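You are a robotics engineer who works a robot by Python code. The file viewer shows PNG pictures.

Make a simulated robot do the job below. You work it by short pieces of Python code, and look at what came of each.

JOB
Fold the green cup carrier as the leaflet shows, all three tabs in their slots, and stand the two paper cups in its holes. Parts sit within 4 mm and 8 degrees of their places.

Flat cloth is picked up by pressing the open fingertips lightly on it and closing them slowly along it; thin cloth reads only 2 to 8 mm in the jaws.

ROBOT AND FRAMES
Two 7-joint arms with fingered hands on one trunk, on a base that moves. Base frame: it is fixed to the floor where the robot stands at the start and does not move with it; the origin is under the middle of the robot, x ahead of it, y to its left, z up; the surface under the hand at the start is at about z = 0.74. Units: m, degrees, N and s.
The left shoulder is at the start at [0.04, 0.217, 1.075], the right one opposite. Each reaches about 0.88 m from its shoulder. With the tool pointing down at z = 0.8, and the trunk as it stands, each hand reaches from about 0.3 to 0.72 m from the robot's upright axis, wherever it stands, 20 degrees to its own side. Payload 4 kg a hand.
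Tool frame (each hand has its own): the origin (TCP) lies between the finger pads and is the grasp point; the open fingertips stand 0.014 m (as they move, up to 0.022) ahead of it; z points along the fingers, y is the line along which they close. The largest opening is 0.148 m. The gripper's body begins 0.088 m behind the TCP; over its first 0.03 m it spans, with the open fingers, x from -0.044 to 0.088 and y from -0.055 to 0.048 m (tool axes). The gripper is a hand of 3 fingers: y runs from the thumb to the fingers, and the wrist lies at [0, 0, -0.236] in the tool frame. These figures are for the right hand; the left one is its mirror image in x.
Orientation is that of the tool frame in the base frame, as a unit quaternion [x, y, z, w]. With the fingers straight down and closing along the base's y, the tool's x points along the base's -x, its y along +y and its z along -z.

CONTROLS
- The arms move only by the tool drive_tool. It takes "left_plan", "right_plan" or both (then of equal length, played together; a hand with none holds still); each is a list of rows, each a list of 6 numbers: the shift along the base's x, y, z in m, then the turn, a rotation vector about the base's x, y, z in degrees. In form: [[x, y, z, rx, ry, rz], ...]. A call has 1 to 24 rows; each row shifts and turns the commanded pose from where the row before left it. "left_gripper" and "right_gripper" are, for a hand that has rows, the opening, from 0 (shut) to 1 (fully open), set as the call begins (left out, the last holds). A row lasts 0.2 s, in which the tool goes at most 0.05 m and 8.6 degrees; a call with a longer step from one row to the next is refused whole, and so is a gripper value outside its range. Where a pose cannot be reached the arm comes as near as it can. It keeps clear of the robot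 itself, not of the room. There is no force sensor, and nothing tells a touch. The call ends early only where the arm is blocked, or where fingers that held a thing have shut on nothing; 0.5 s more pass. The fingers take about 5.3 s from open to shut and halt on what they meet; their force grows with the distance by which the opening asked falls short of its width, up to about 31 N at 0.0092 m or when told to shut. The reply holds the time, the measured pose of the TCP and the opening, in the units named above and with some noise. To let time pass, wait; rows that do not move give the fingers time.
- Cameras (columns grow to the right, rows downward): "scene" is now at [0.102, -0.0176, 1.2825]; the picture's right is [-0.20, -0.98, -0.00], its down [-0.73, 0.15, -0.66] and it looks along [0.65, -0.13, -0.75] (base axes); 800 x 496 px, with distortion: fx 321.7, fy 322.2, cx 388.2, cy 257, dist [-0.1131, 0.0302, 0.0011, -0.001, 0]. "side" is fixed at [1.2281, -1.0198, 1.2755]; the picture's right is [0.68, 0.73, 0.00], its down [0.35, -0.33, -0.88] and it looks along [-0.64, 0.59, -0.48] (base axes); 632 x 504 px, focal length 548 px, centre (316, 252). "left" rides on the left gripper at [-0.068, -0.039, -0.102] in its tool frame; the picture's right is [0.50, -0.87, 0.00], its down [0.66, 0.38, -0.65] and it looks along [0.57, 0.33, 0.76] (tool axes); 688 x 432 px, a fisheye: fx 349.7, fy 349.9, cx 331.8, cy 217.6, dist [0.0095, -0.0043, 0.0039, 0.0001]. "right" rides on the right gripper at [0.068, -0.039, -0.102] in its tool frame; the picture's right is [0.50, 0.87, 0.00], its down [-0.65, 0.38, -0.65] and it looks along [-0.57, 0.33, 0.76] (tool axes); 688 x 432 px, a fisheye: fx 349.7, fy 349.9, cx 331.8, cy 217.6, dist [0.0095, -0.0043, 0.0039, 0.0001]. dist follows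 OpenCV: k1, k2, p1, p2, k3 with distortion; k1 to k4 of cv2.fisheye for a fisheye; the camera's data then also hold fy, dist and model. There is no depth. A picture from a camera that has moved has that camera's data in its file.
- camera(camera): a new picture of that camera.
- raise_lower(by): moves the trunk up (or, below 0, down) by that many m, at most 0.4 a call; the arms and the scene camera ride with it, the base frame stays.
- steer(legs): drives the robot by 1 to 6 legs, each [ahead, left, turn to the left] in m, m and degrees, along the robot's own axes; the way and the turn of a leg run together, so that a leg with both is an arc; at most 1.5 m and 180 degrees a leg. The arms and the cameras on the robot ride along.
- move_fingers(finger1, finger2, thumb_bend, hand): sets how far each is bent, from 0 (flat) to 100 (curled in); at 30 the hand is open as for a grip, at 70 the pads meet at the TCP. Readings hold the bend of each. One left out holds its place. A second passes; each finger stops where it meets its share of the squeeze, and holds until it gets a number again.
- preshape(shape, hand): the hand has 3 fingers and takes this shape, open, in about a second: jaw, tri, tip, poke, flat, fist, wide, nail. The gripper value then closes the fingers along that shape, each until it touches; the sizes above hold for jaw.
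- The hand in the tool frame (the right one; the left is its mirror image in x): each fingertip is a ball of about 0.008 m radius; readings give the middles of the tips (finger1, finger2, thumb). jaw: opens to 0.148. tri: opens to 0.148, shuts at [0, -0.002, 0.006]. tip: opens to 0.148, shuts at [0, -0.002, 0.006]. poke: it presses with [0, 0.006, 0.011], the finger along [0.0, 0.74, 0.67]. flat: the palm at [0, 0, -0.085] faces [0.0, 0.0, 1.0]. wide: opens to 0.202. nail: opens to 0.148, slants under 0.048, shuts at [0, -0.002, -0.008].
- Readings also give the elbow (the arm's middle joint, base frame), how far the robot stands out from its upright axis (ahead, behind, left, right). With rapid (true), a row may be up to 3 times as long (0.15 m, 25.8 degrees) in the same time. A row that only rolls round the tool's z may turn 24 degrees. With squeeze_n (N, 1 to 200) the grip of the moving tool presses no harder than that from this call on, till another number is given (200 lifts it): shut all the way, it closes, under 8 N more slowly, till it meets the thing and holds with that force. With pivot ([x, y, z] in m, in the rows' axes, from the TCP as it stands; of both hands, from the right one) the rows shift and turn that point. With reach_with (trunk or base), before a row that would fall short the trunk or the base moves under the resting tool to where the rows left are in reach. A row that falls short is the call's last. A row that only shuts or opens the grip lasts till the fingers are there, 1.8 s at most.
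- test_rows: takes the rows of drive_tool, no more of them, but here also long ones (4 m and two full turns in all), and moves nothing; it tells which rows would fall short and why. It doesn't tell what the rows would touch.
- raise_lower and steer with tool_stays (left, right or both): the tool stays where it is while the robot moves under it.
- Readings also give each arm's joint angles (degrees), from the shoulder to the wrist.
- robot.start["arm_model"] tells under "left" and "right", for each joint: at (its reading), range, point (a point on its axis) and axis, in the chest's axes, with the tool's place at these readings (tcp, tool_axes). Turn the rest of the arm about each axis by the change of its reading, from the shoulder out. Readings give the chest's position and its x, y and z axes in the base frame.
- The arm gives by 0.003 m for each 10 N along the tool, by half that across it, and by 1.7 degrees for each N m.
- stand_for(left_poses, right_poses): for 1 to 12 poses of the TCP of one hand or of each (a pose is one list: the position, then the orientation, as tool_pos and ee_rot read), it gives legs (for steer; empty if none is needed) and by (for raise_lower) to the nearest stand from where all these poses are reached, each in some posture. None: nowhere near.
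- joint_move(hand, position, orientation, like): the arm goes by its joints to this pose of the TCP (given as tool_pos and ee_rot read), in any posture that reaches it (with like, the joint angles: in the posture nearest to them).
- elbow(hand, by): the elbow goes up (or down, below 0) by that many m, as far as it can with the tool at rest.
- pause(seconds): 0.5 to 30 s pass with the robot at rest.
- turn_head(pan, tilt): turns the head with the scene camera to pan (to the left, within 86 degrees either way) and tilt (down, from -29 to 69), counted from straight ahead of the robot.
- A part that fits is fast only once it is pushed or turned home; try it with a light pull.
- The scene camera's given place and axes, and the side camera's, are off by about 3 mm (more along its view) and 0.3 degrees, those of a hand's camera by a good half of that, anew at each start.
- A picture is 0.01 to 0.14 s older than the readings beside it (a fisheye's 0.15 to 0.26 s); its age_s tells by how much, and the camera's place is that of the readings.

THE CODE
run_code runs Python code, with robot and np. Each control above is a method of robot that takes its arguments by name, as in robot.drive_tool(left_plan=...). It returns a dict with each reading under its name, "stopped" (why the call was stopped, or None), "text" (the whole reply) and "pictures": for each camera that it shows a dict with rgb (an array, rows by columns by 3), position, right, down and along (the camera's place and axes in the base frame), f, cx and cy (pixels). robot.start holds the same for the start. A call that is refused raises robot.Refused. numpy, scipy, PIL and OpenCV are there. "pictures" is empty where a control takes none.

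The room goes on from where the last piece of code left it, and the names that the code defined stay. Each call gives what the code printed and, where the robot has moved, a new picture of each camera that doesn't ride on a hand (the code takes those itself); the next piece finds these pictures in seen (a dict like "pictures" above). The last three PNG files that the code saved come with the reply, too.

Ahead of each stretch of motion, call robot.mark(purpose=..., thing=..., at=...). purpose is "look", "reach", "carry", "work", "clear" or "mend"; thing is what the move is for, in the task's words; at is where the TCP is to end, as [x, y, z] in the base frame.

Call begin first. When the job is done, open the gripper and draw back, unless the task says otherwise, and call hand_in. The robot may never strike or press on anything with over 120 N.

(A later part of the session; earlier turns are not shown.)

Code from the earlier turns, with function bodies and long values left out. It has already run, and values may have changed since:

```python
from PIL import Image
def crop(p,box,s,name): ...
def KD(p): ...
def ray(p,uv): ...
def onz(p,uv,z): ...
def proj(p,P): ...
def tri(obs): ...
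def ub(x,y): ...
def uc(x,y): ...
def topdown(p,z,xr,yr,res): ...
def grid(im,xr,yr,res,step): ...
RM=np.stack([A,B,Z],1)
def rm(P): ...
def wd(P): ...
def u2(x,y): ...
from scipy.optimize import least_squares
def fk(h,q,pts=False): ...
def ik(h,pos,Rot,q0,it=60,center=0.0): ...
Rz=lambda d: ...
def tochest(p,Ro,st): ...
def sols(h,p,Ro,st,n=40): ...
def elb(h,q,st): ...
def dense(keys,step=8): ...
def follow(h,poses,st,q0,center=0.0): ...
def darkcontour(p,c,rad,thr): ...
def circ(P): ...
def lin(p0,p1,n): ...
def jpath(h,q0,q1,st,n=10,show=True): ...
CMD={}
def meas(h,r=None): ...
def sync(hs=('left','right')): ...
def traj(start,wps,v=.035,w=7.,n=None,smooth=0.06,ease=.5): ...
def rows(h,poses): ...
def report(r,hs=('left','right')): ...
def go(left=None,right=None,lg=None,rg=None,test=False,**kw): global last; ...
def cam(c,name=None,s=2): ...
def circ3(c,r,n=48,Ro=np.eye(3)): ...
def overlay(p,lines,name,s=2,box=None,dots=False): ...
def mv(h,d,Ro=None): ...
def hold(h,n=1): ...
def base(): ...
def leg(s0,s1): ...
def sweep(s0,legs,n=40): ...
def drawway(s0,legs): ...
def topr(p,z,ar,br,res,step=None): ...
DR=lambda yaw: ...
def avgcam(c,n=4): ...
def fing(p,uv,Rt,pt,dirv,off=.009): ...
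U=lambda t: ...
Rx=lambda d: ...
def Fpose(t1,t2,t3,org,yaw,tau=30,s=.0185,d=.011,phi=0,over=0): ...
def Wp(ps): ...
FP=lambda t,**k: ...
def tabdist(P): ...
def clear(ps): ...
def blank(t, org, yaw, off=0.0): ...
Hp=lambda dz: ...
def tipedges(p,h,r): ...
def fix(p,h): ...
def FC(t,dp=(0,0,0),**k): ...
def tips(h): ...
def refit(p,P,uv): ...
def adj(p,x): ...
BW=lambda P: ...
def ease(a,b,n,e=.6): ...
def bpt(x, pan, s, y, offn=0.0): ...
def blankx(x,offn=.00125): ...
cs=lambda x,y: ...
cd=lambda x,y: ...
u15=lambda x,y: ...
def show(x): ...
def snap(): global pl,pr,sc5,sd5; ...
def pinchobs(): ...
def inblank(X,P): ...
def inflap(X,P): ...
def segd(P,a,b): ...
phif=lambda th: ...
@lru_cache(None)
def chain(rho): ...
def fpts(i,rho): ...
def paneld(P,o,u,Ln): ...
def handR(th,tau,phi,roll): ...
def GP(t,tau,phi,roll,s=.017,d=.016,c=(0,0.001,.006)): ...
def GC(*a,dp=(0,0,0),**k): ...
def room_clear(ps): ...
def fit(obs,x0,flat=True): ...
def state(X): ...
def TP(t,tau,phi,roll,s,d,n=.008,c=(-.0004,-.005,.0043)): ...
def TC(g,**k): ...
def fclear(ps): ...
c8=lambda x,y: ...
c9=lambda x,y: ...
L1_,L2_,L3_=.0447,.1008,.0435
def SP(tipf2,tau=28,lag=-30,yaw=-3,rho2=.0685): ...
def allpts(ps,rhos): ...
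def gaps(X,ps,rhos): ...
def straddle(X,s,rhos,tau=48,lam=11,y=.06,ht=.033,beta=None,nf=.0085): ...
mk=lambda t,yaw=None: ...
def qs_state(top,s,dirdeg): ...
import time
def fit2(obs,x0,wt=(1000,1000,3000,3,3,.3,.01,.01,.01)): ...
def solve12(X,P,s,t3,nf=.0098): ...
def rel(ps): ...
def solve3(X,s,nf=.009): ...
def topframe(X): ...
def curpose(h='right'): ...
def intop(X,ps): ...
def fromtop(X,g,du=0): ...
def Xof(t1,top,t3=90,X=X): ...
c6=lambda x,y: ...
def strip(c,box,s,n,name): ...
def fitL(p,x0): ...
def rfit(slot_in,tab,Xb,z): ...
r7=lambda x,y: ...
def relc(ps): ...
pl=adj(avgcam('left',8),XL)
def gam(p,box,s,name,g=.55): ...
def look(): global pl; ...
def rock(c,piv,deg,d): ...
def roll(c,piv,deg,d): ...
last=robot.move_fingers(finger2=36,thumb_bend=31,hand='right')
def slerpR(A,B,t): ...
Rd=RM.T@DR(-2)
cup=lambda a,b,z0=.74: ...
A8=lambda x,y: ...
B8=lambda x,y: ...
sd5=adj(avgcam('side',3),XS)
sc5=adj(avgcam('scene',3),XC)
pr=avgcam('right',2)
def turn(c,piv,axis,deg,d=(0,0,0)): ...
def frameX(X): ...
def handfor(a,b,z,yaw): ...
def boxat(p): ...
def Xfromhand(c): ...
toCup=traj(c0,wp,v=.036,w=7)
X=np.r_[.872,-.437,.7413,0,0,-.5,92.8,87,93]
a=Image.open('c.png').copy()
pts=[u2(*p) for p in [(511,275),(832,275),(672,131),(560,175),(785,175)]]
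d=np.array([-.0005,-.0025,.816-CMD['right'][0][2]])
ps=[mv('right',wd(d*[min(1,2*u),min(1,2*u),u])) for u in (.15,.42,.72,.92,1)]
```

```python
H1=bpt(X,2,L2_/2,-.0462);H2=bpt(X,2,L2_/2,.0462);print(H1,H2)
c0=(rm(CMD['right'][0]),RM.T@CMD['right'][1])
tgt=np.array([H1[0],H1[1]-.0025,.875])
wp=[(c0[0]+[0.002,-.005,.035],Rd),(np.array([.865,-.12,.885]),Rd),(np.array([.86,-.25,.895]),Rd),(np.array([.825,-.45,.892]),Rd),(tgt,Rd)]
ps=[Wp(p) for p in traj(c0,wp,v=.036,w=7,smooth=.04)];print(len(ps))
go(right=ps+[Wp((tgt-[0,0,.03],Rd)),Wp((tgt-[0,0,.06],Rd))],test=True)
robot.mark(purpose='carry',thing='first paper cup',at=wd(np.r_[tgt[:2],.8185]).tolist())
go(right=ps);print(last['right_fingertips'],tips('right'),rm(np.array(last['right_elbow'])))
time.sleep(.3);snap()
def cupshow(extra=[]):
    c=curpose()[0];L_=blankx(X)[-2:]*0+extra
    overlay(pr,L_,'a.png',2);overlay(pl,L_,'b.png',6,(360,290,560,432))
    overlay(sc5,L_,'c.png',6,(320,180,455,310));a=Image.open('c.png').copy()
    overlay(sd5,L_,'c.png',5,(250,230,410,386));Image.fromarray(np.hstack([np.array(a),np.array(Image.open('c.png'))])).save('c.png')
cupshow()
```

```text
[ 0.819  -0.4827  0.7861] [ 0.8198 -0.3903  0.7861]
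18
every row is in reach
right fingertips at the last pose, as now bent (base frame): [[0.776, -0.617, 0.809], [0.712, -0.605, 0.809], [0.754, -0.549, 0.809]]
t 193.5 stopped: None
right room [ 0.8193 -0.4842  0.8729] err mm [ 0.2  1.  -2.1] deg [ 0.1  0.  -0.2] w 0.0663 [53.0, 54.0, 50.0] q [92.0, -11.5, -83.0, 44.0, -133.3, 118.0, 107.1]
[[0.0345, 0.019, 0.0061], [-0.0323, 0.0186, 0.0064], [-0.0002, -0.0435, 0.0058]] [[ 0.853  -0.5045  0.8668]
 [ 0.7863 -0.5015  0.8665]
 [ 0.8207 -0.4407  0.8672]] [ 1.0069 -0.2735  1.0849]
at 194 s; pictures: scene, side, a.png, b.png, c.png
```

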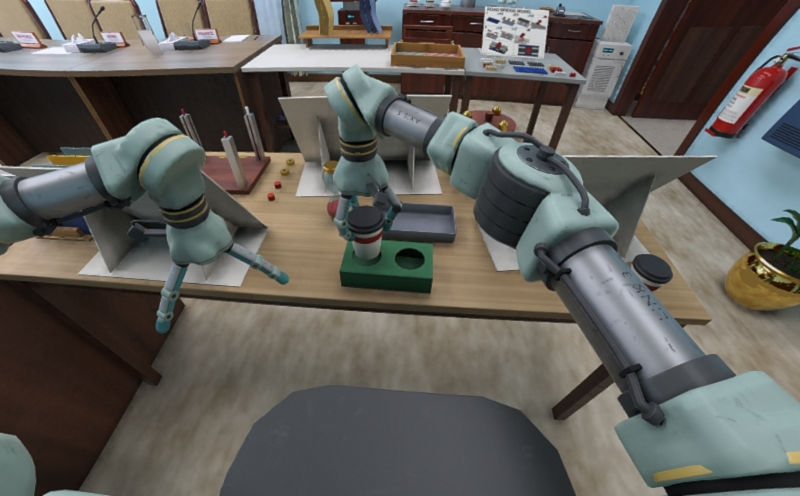

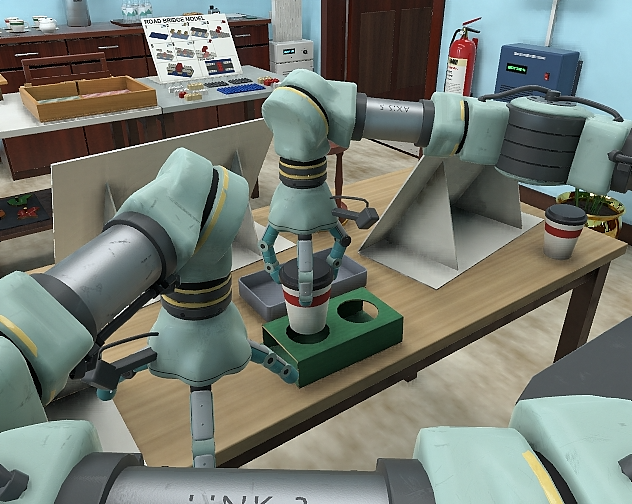

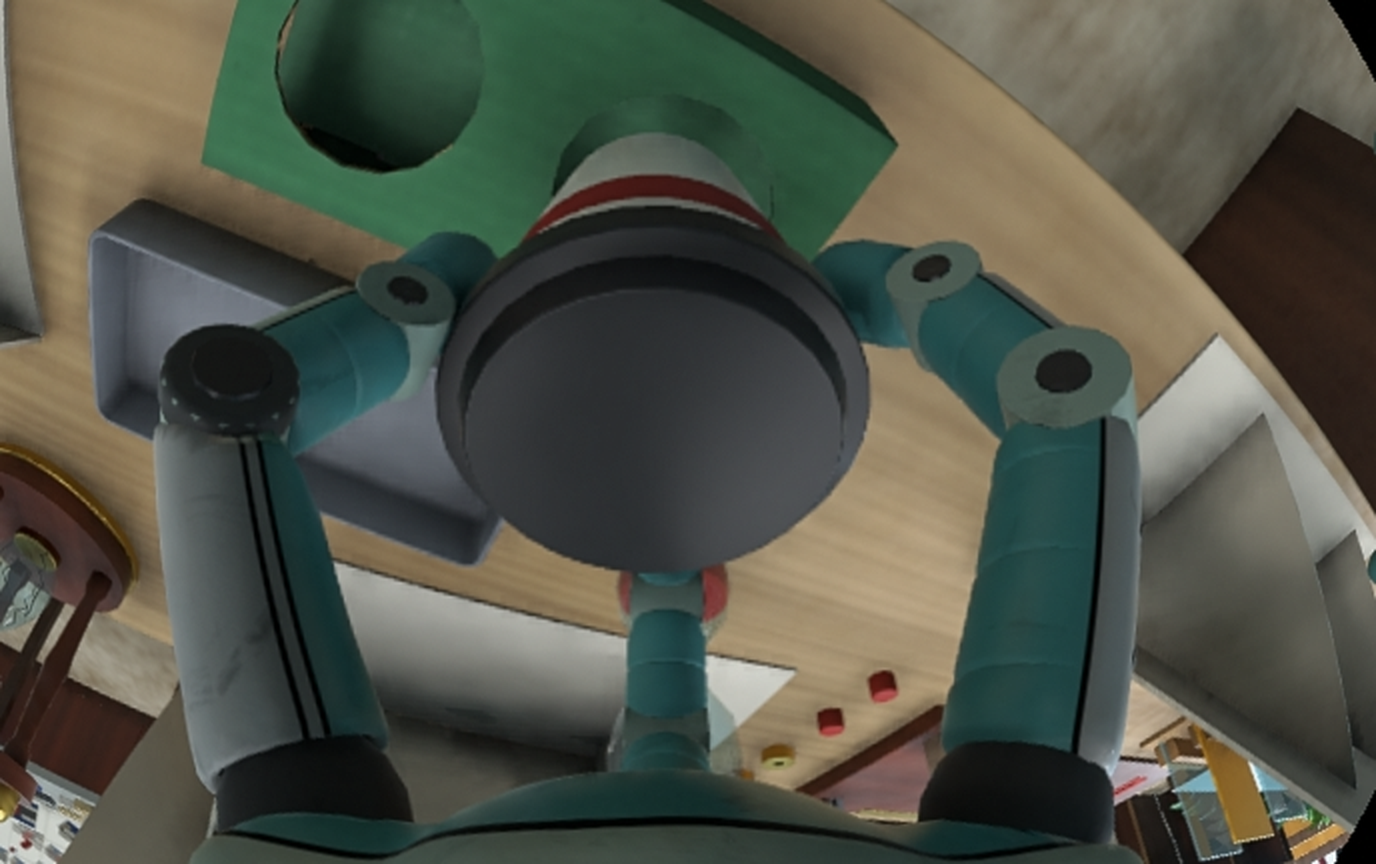

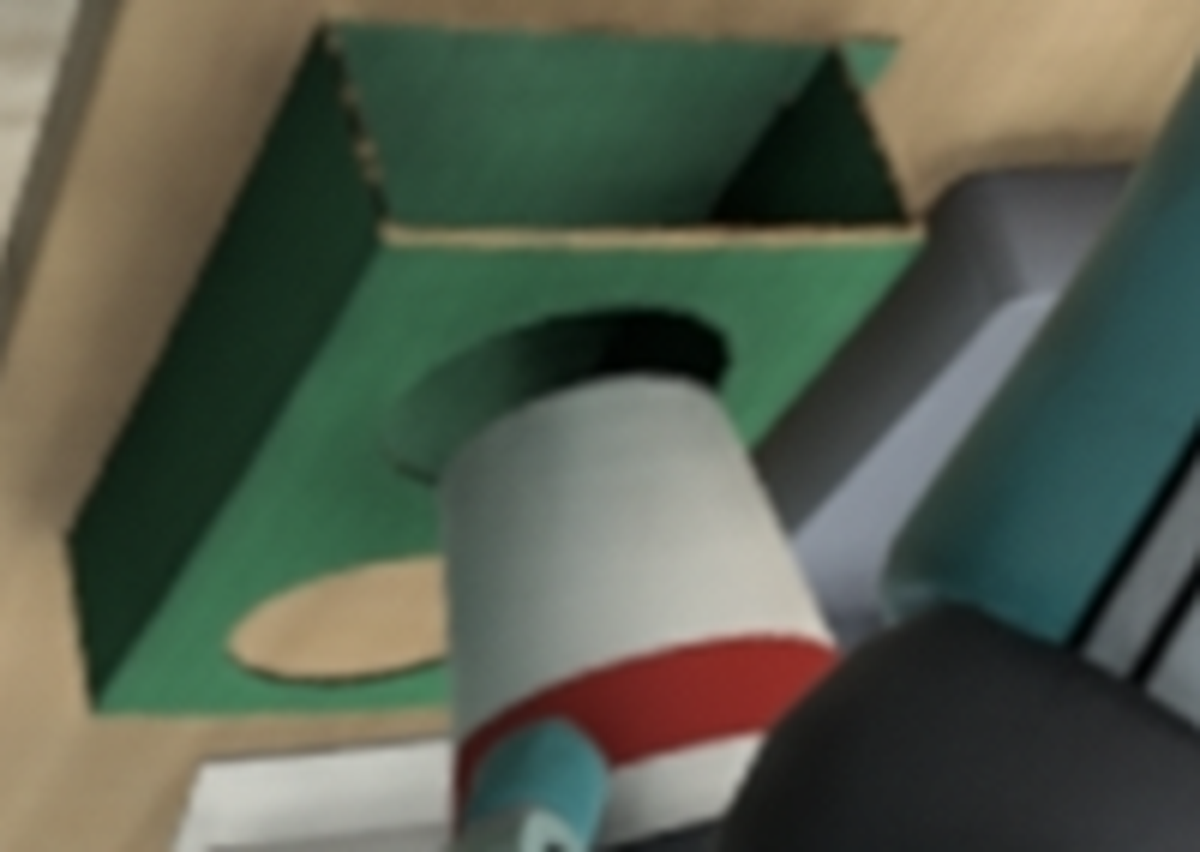

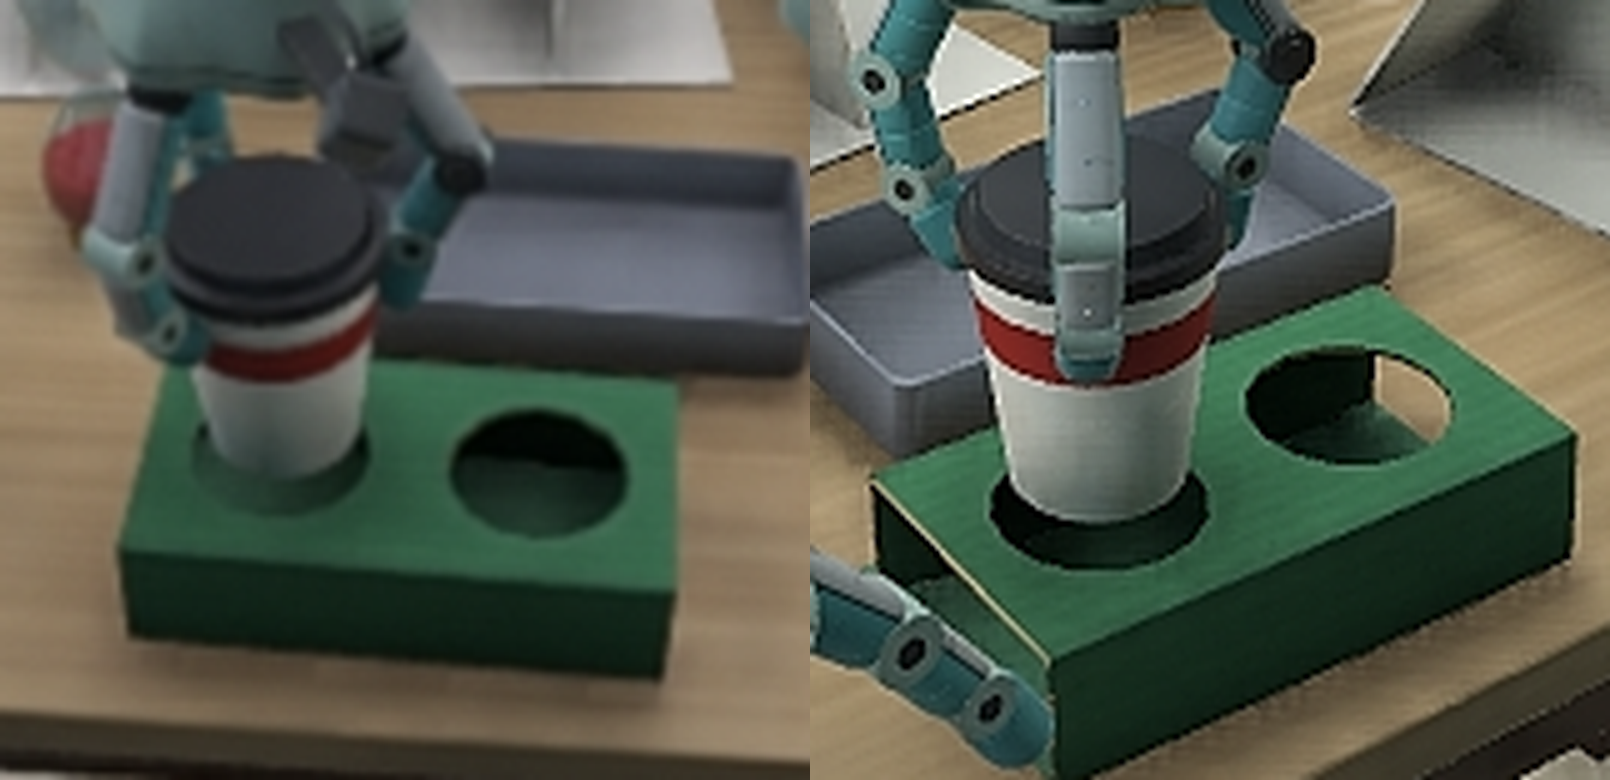

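```python
def cfix(P,r):return least_squares(lambda x:np.hypot(P[:,0]-x[0],P[:,1]-x[1])-r,H1[:2] if abs(P[:,1].mean()-H1[1])<.045 else H2[:2]).x
L6=lambda x,y:(360+(x+.5)/6-.5,290+(y+.5)/6-.5);S6=lambda x,y:(320+(x+.5)/6-.5,180+(y+.5)/6-.5);D5=lambda x,y:(250+(x-810+.5)/5-.5,230+(y+.5)/5-.5)
def offs(zb,sets):
    for nm,p,cv,hp,cp in sets:
        Hh=rm(onz(p,[cv(*q) for q in hp],.7873));C_=rm(onz(p,[cv(*q) for q in cp],zb))
        print(nm,'hole',circ(Hh),'cup',circ(C_),'cup-hole mm',((cfix(C_,.0265)-cfix(Hh,.0322))*1000).round(1))
offs(.797,[('right',pr,u2,[(553,190),(572,140),(610,108),(662,95),(715,106),(755,143),(773,195)],[(592,154),(620,138),(655,132),(690,139),(720,158)]),
('left',pl,L6,[(385,440),(440,365),(520,325),(640,308),(710,325),(730,358)],[(440,470),(480,425),(560,388),(640,373),(700,383),(718,398)]),
('scene',sc5,S6,[(191,455),(215,497),(280,515),(345,495),(371,450)],[(212,440),(235,467),(285,478),(335,464),(357,432)]),
('side',sd5,D5,[(988,510),(1020,553),(1095,570),(1175,550),(1211,500)],[(1010,480),(1040,510),(1100,521),(1160,506),(1188,475)])])
```

```text
right hole [ 0.8212 -0.4834  0.0312] cup [ 0.8188 -0.4819  0.0249] cup-hole mm [-2.9  1.3]
left hole [ 0.8203 -0.49    0.0318] cup [ 0.818  -0.4899  0.0258] cup-hole mm [-2.5  0.4]
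scene hole [ 0.8189 -0.4845  0.0321] cup [ 0.8165 -0.4832  0.0261] cup-hole mm [-2.7  1.2]
side hole [ 0.8188 -0.4831  0.0329] cup [ 0.8158 -0.4811  0.0266] cup-hole mm [-3.6  2.4]
at 194 s; pictures: none, as the robot has not moved
```

```python
d=np.array([.0028,-.0012,.820-CMD['right'][0][2]])
ps=[mv('right',wd(d*[min(1,8*u),min(1,8*u),u])) for u in (.06,.18,.36,.56,.74,.88,.96,1)]
go(right=ps);print(last['right_fingertips'],tips('right'))
time.sleep(.3);snap();cupshow()
```

```text
t 195.5 stopped: None
right room [ 0.8233 -0.487   0.8191] err mm [ 1.5 -0.5 -0.9] deg [ 0.1  0.  -0.2] w 0.0662 [53.0, 54.0, 50.0] q [86.3, -10.8, -83.5, 46.7, -134.9, 113.2, 111.4]
[[0.0342, 0.0204, 0.0056], [-0.0323, 0.0186, 0.0064], [-0.0002, -0.0435, 0.0058]] [[ 0.8567 -0.5087  0.8135]
 [ 0.7903 -0.5043  0.8127]
 [ 0.8247 -0.4435  0.8134]]
at 196 s; pictures: scene, side, a.png, b.png, c.png
```

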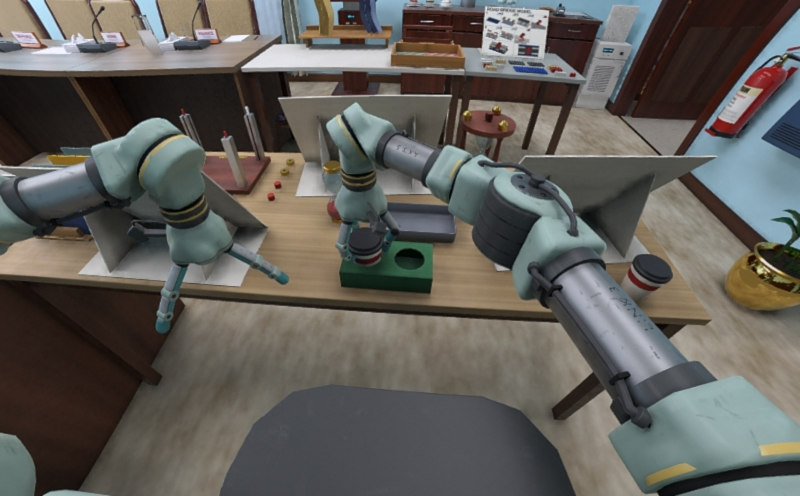

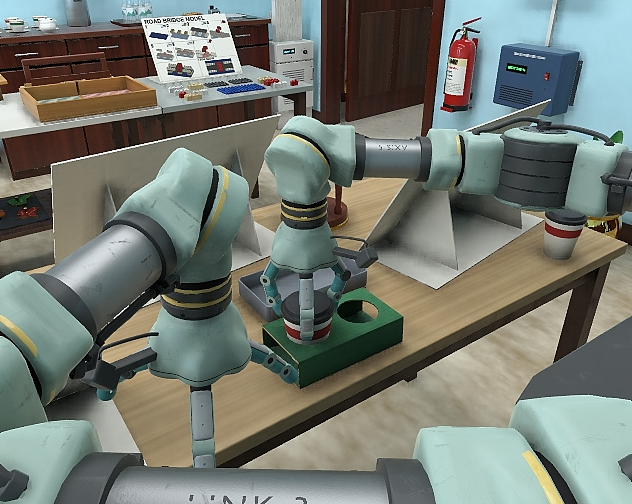

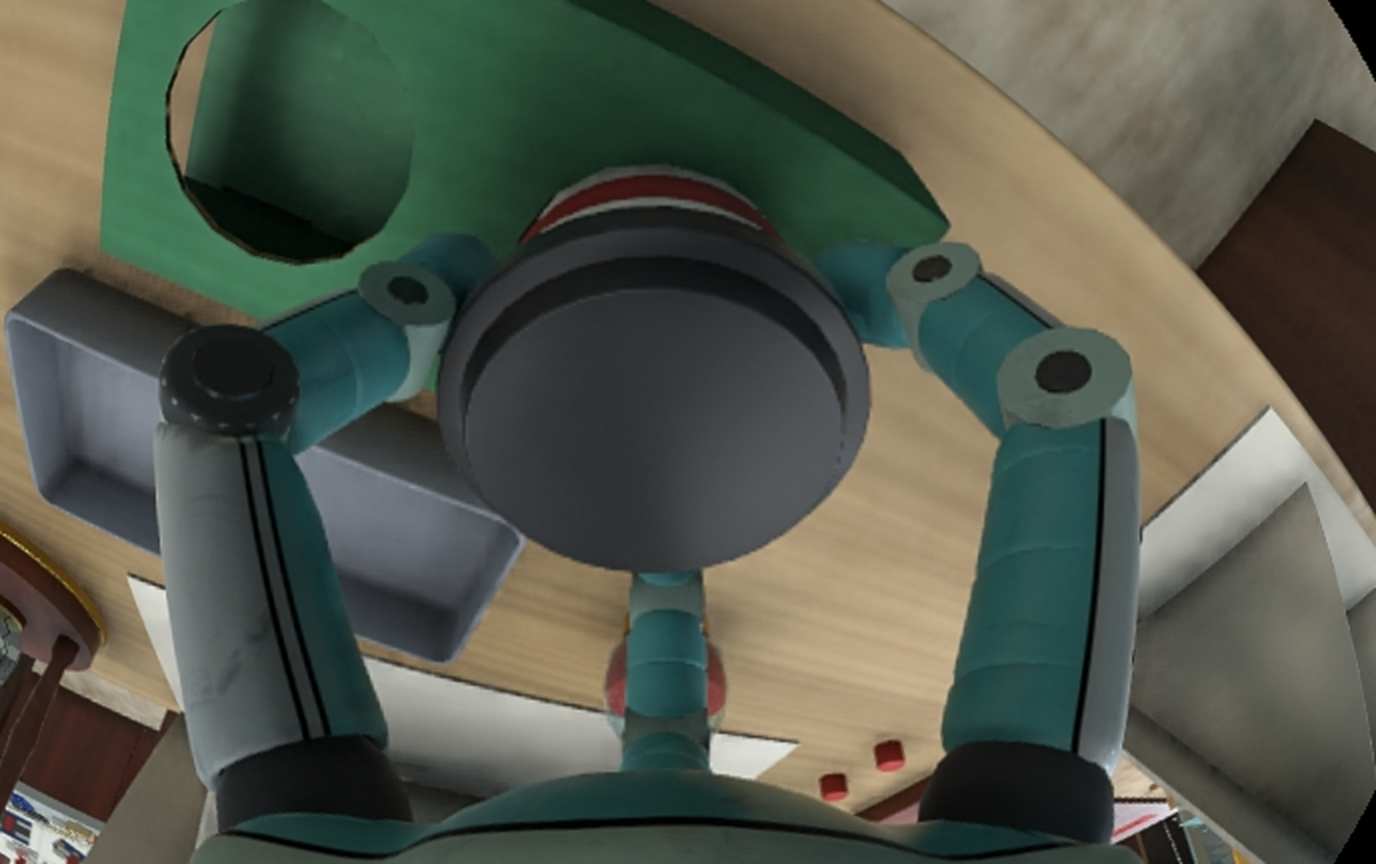

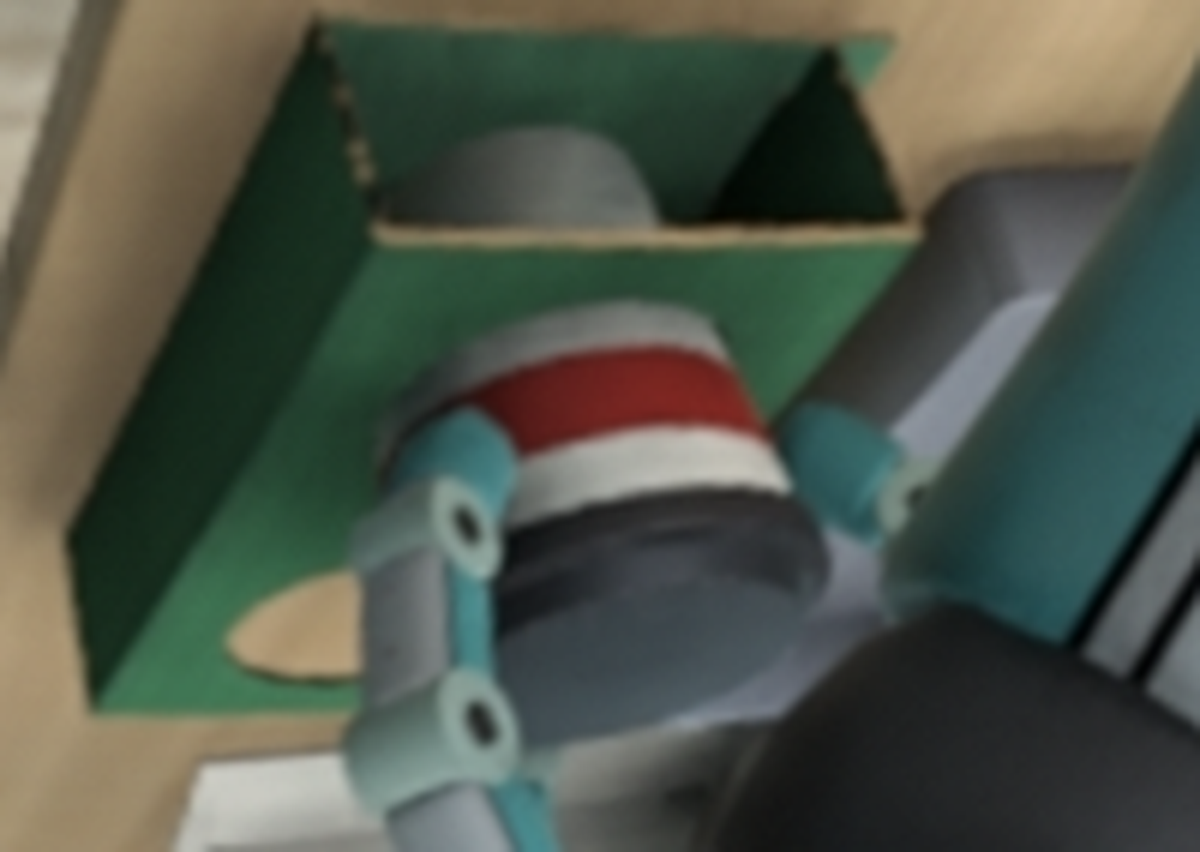

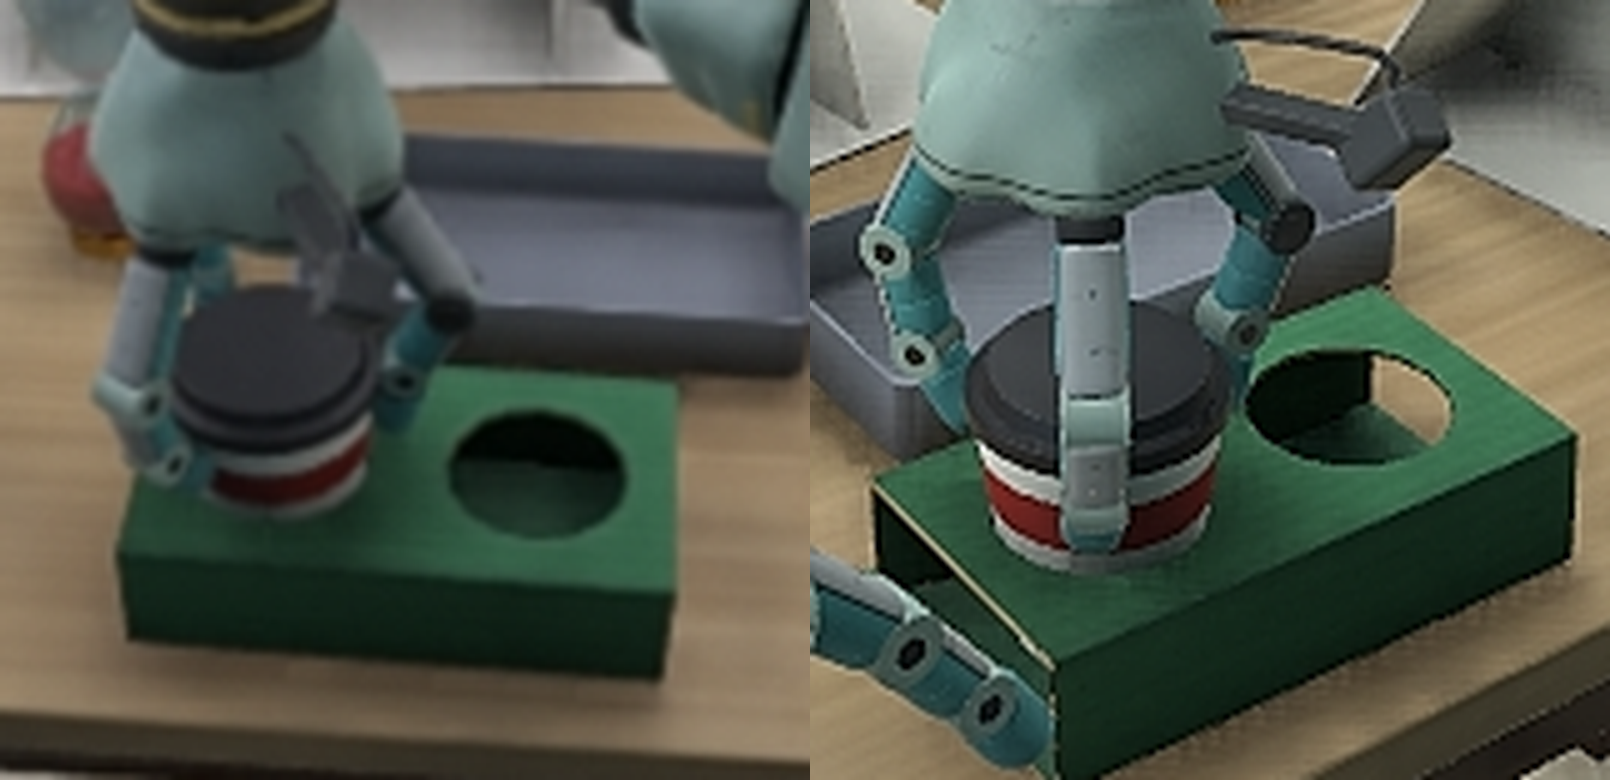

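```python
go(right=[mv('right',[0,0,-.0018])])
robot.mark(purpose='clear',thing='first paper cup',at=(CMD['right'][0]+[0,0,.048]).tolist())
go(right=hold('right'),rg=.68);print(last['right_fingertips'])
rho=np.linalg.norm(np.array(last['right_fingertips'])[:,:2],axis=1);print(rho)
if rho.min()>.053:
    go(right=[mv('right',[0,0,z_]) for z_ in (.007,.02,.036,.048)])
time.sleep(.3);snap();cupshow()
```

```text
t 196.1 stopped: None
right room [ 0.8226 -0.4873  0.8184] err mm [ 0.8 -0.8  0.2] deg [ 0.1  0.  -0.2] w 0.0662 [53.0, 54.0, 50.0] q [86.2, -11.0, -83.5, 46.4, -134.9, 113.0, 111.4]
t 197.4 stopped: None
right room [ 0.823  -0.4879  0.8184] err mm [ 1.2 -1.5  0.2] deg [ 0.1  0.  -0.2] w 0.0977 [43.0, 43.0, 44.0] q [86.1, -11.0, -83.6, 46.4, -134.9, 113.0, 111.4]
[[0.0509, 0.0282, 0.0071], [-0.0495, 0.029, 0.0055], [-0.0007, -0.0581, 0.0064]]
[0.0582 0.0574 0.0581]
t 198.8 stopped: None
right room [ 0.8236 -0.4876  0.8666] err mm [ 1.7 -1.1  0.4] deg [ 0.1  0.  -0.2] w 0.098 [43.0, 43.0, 44.0] q [91.3, -11.2, -83.6, 45.9, -132.7, 117.0, 109.2]
at 199 s; pictures: scene, side, a.png, b.png, c.png
```

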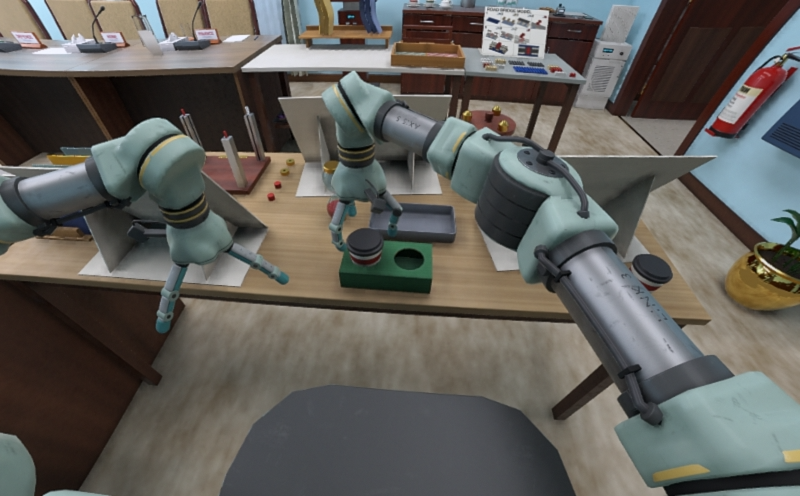

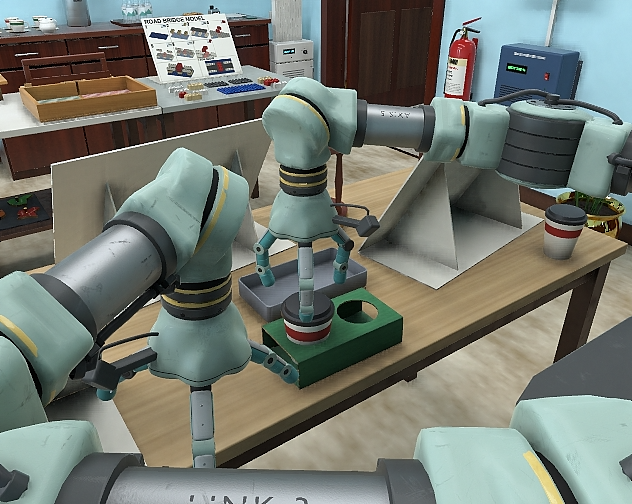

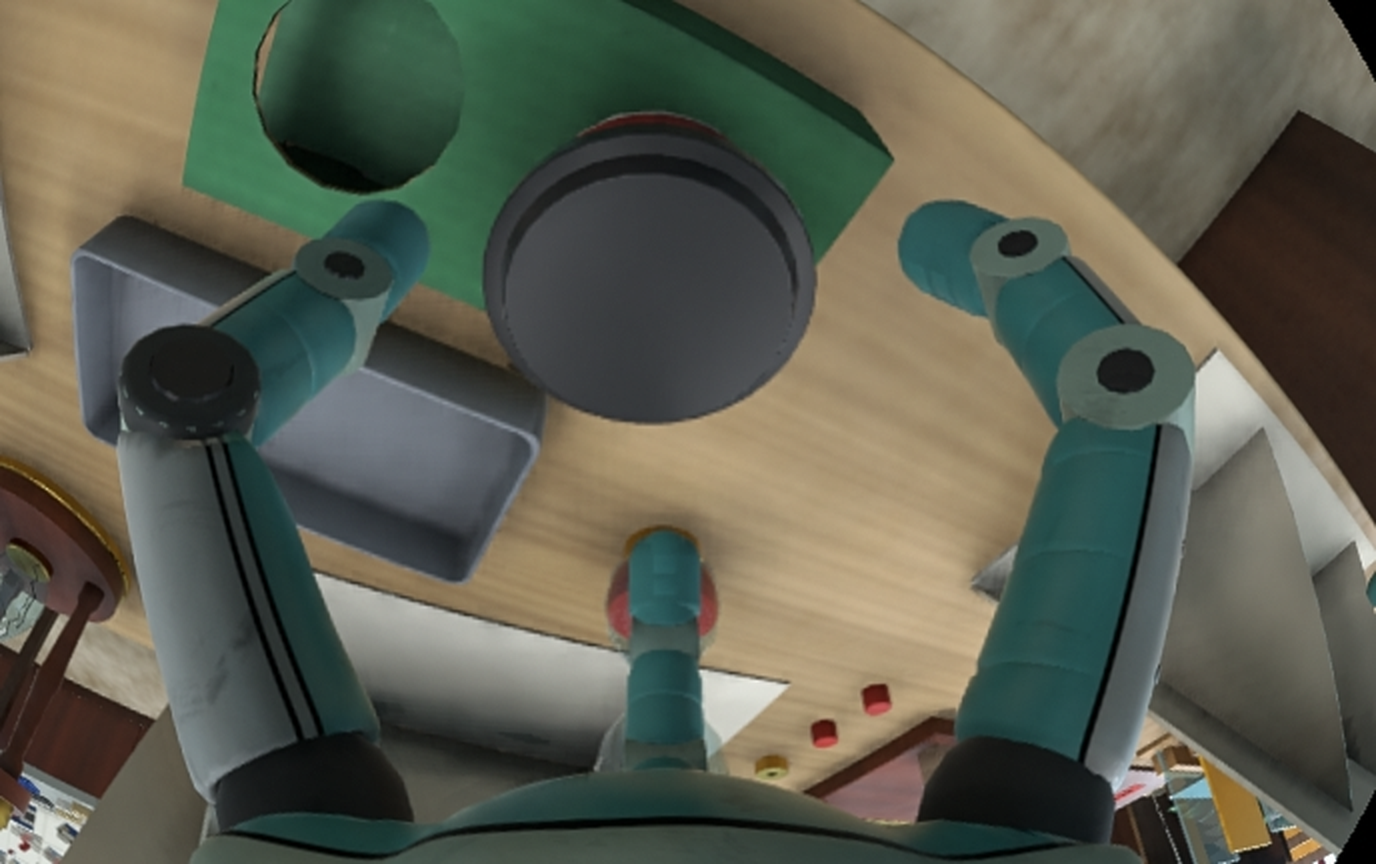

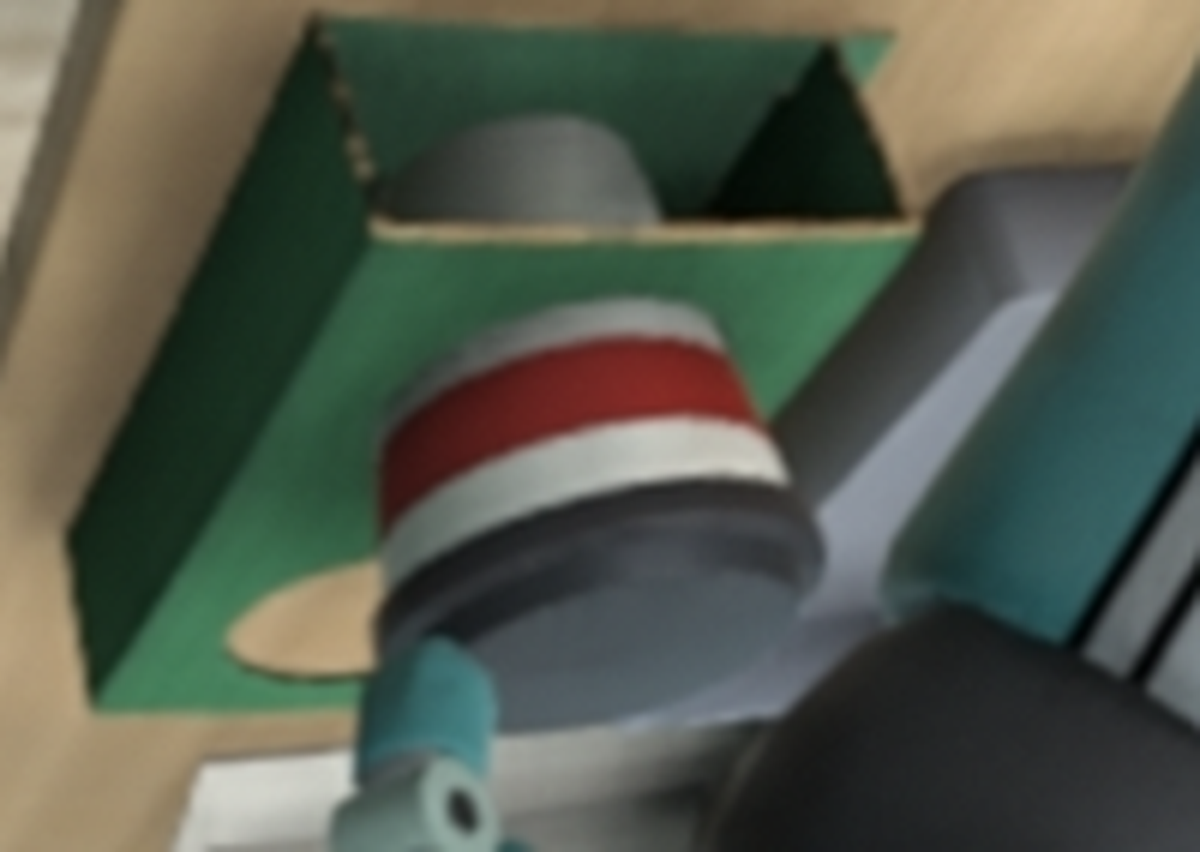

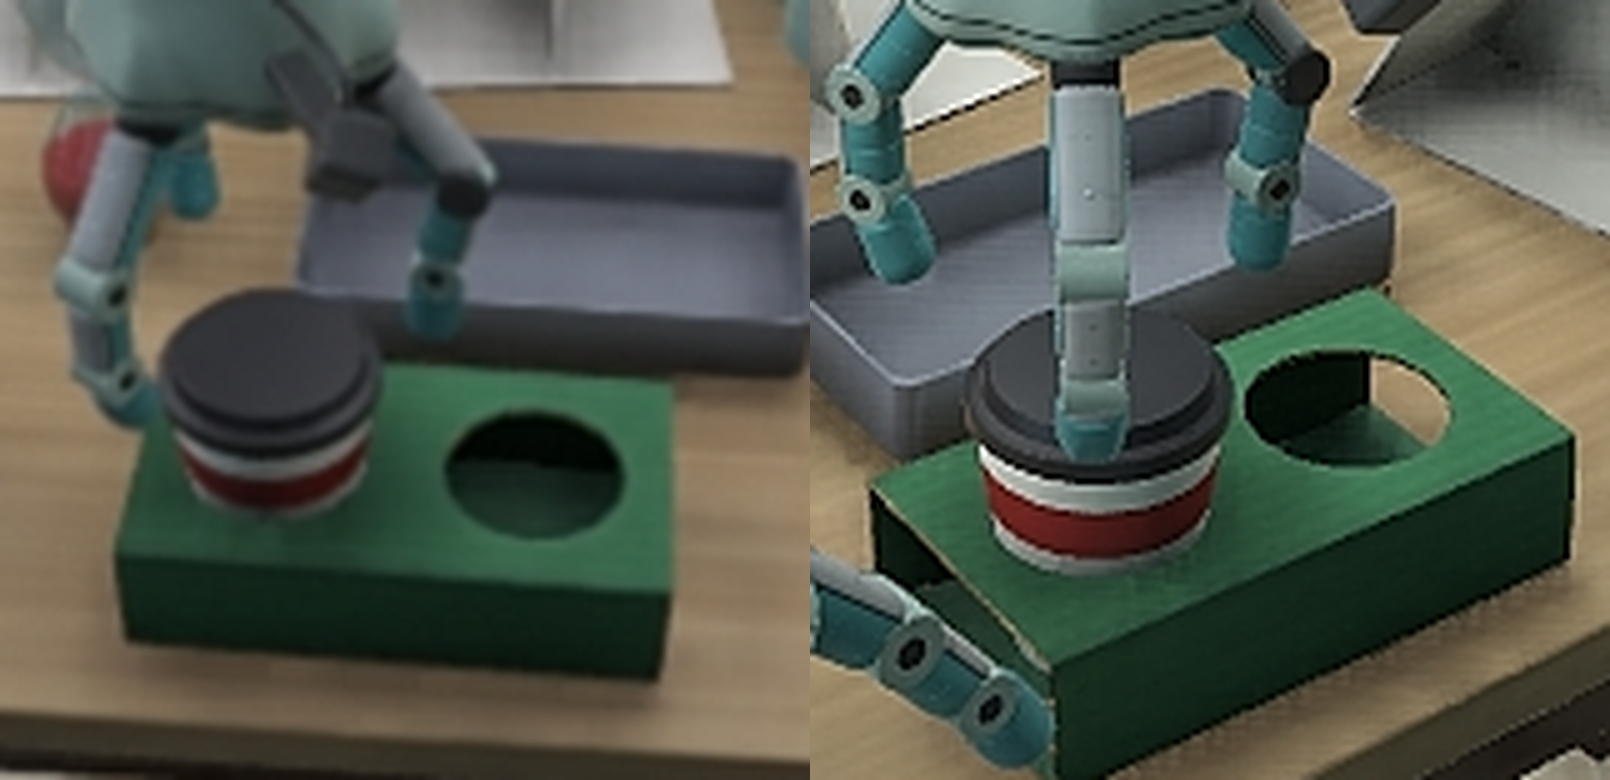

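```python
c0=(rm(CMD['right'][0]),RM.T@CMD['right'][1])
tgt=np.array([.845,.108,.866])
wp=[(np.array([.85,-.35,.874]),Rd),(np.array([.866,-.2,.877]),Rd),(np.array([.858,0,.874]),Rd),(tgt,Rd)]
ps=[Wp(p) for p in traj(c0,wp,v=.04,w=7)];print(len(ps))
go(right=ps+[Wp((tgt-[0,0,.025],Rd)),Wp((tgt-[0,0,.052],Rd))],test=True)
robot.mark(purpose='reach',thing='second paper cup',at=wd(np.r_[tgt[:2],.816]).tolist())
go(right=ps);print(rm(np.array(last['right_elbow'])))
time.sleep(.3);pr=avgcam('right',3);crop(pr,(0,0,688,432),2,'a.png');print(rm(pr['position'])-Rd@[.068,-.039,-.102])
```

```text
19
every row is in reach
right fingertips at the last pose, as now bent (base frame): [[0.896, -0.044, 0.808], [0.798, -0.027, 0.808], [0.862, 0.05, 0.808]]
t 203.8 stopped: None
right room [0.847  0.1073 0.865 ] err mm [ 2.  -0.7 -1. ] deg [ 0.   0.  -0.2] w 0.098 [43.0, 43.0, 44.0] q [93.9, 55.3, -90.5, 62.4, -127.0, 114.2, 61.0]
[1.1319 0.1072 1.0864]
[0.8464 0.1074 0.8653]
at 204 s; pictures: scene, side, a.png
```

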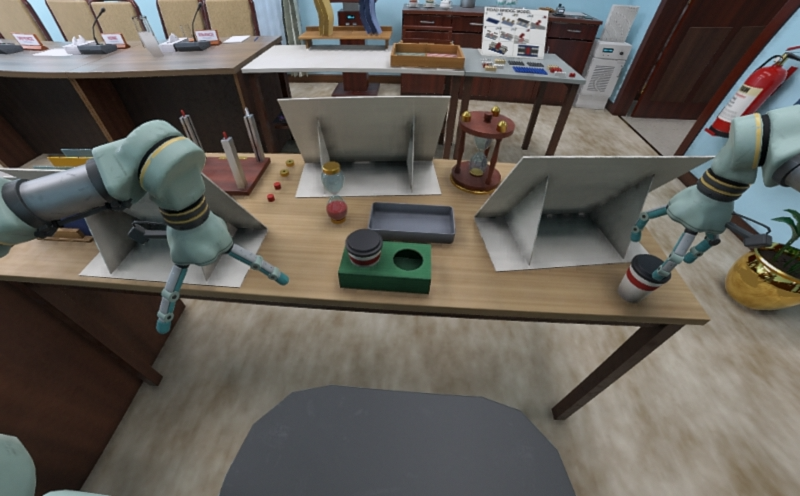

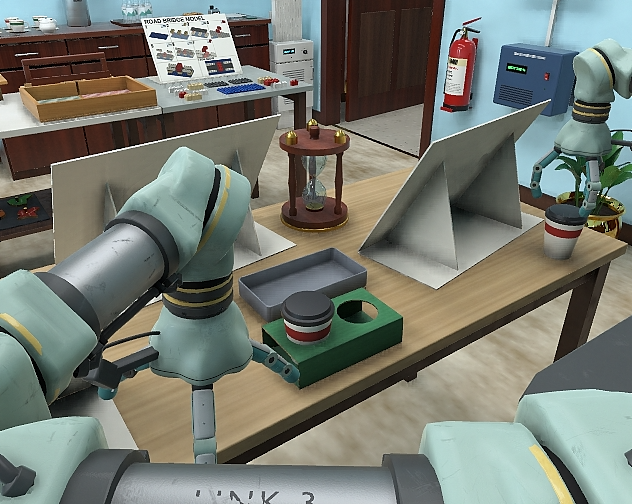

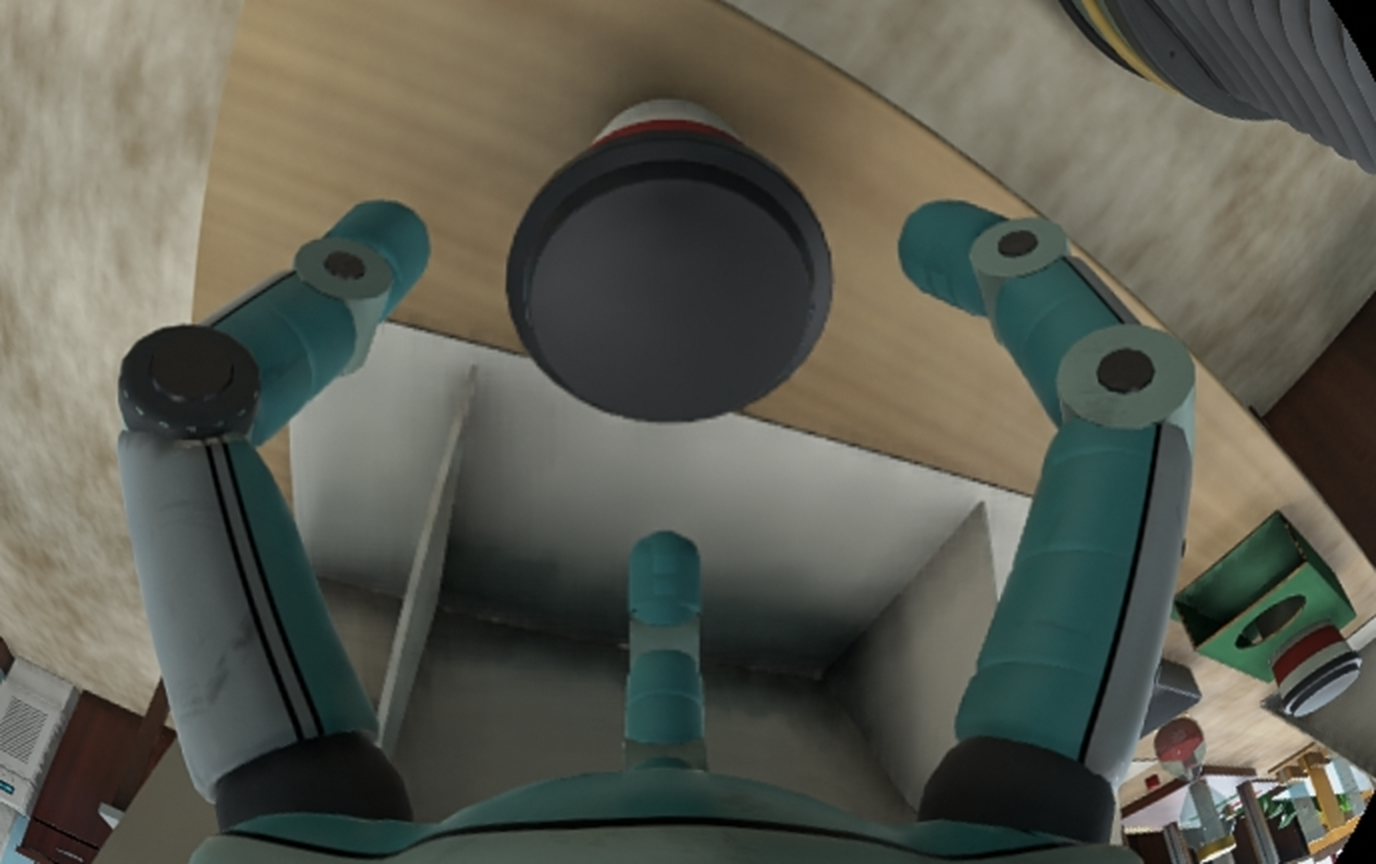

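```python
pts=[u2(*p) for p in [(527,298),(812,298),(669,179),(669,421),(572,213),(768,213)]]
cc=circ(rm(onz(pr,pts,.833)));hp=rm(pr['position'])-Rd@[.068,-.039,-.102];print(cc,hp)
d=np.r_[cc[:2]-hp[:2],.816-CMD['right'][0][2]];print(d);assert np.abs(d[:2]).max()<.006
ps=[mv('right',wd(d*[min(1,2*u),min(1,2*u),u])) for u in (.15,.42,.72,.92,1)]
robot.mark(purpose='reach',thing='second paper cup',at=ps[-1][0].tolist())
go(right=ps,rg=.64)
go(right=hold('right'),rg=0,squeeze_n=10);print(last['right_fingertips'],tips('right'))
time.sleep(.3);snap();print(rm(pr['position'])-Rd@[.068,-.039,-.102])
crop(pr,(0,0,688,432),1.5,'c.png');crop(sd5,(500,140,632,280),6,'a.png')
```

```text
[0.846  0.1055 0.0315] [0.8464 0.1074 0.8653]
[-0.0005 -0.0019 -0.05  ]
t 205.2 stopped: None
right room [0.8439 0.1046 0.8146] err mm [-0.6 -1.5 -1.4] deg [ 0.   0.  -0.2] w 0.0937 [44.0, 45.0, 45.0] q [87.2, 54.8, -88.2, 62.4, -125.6, 107.6, 64.7]
t 208.0 stopped: None
right room [0.8441 0.1046 0.8133] err mm [-0.4 -1.5 -2.7] deg [ 0.   0.  -0.2] w 0.0662 [52.0, 55.0, 50.0] q [87.1, 54.8, -88.2, 62.2, -125.6, 107.5, 64.6]
[[0.0345, 0.0212, 0.0063], [-0.0301, 0.018, 0.0048], [0.0007, -0.0429, 0.0049]] [[0.8778 0.0821 0.807 ]
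 [0.8133 0.0878 0.8085]
 [0.8464 0.1475 0.8084]]
[0.8442 0.1042 0.8147]
at 208 s; pictures: scene, side, c.png, a.png
```

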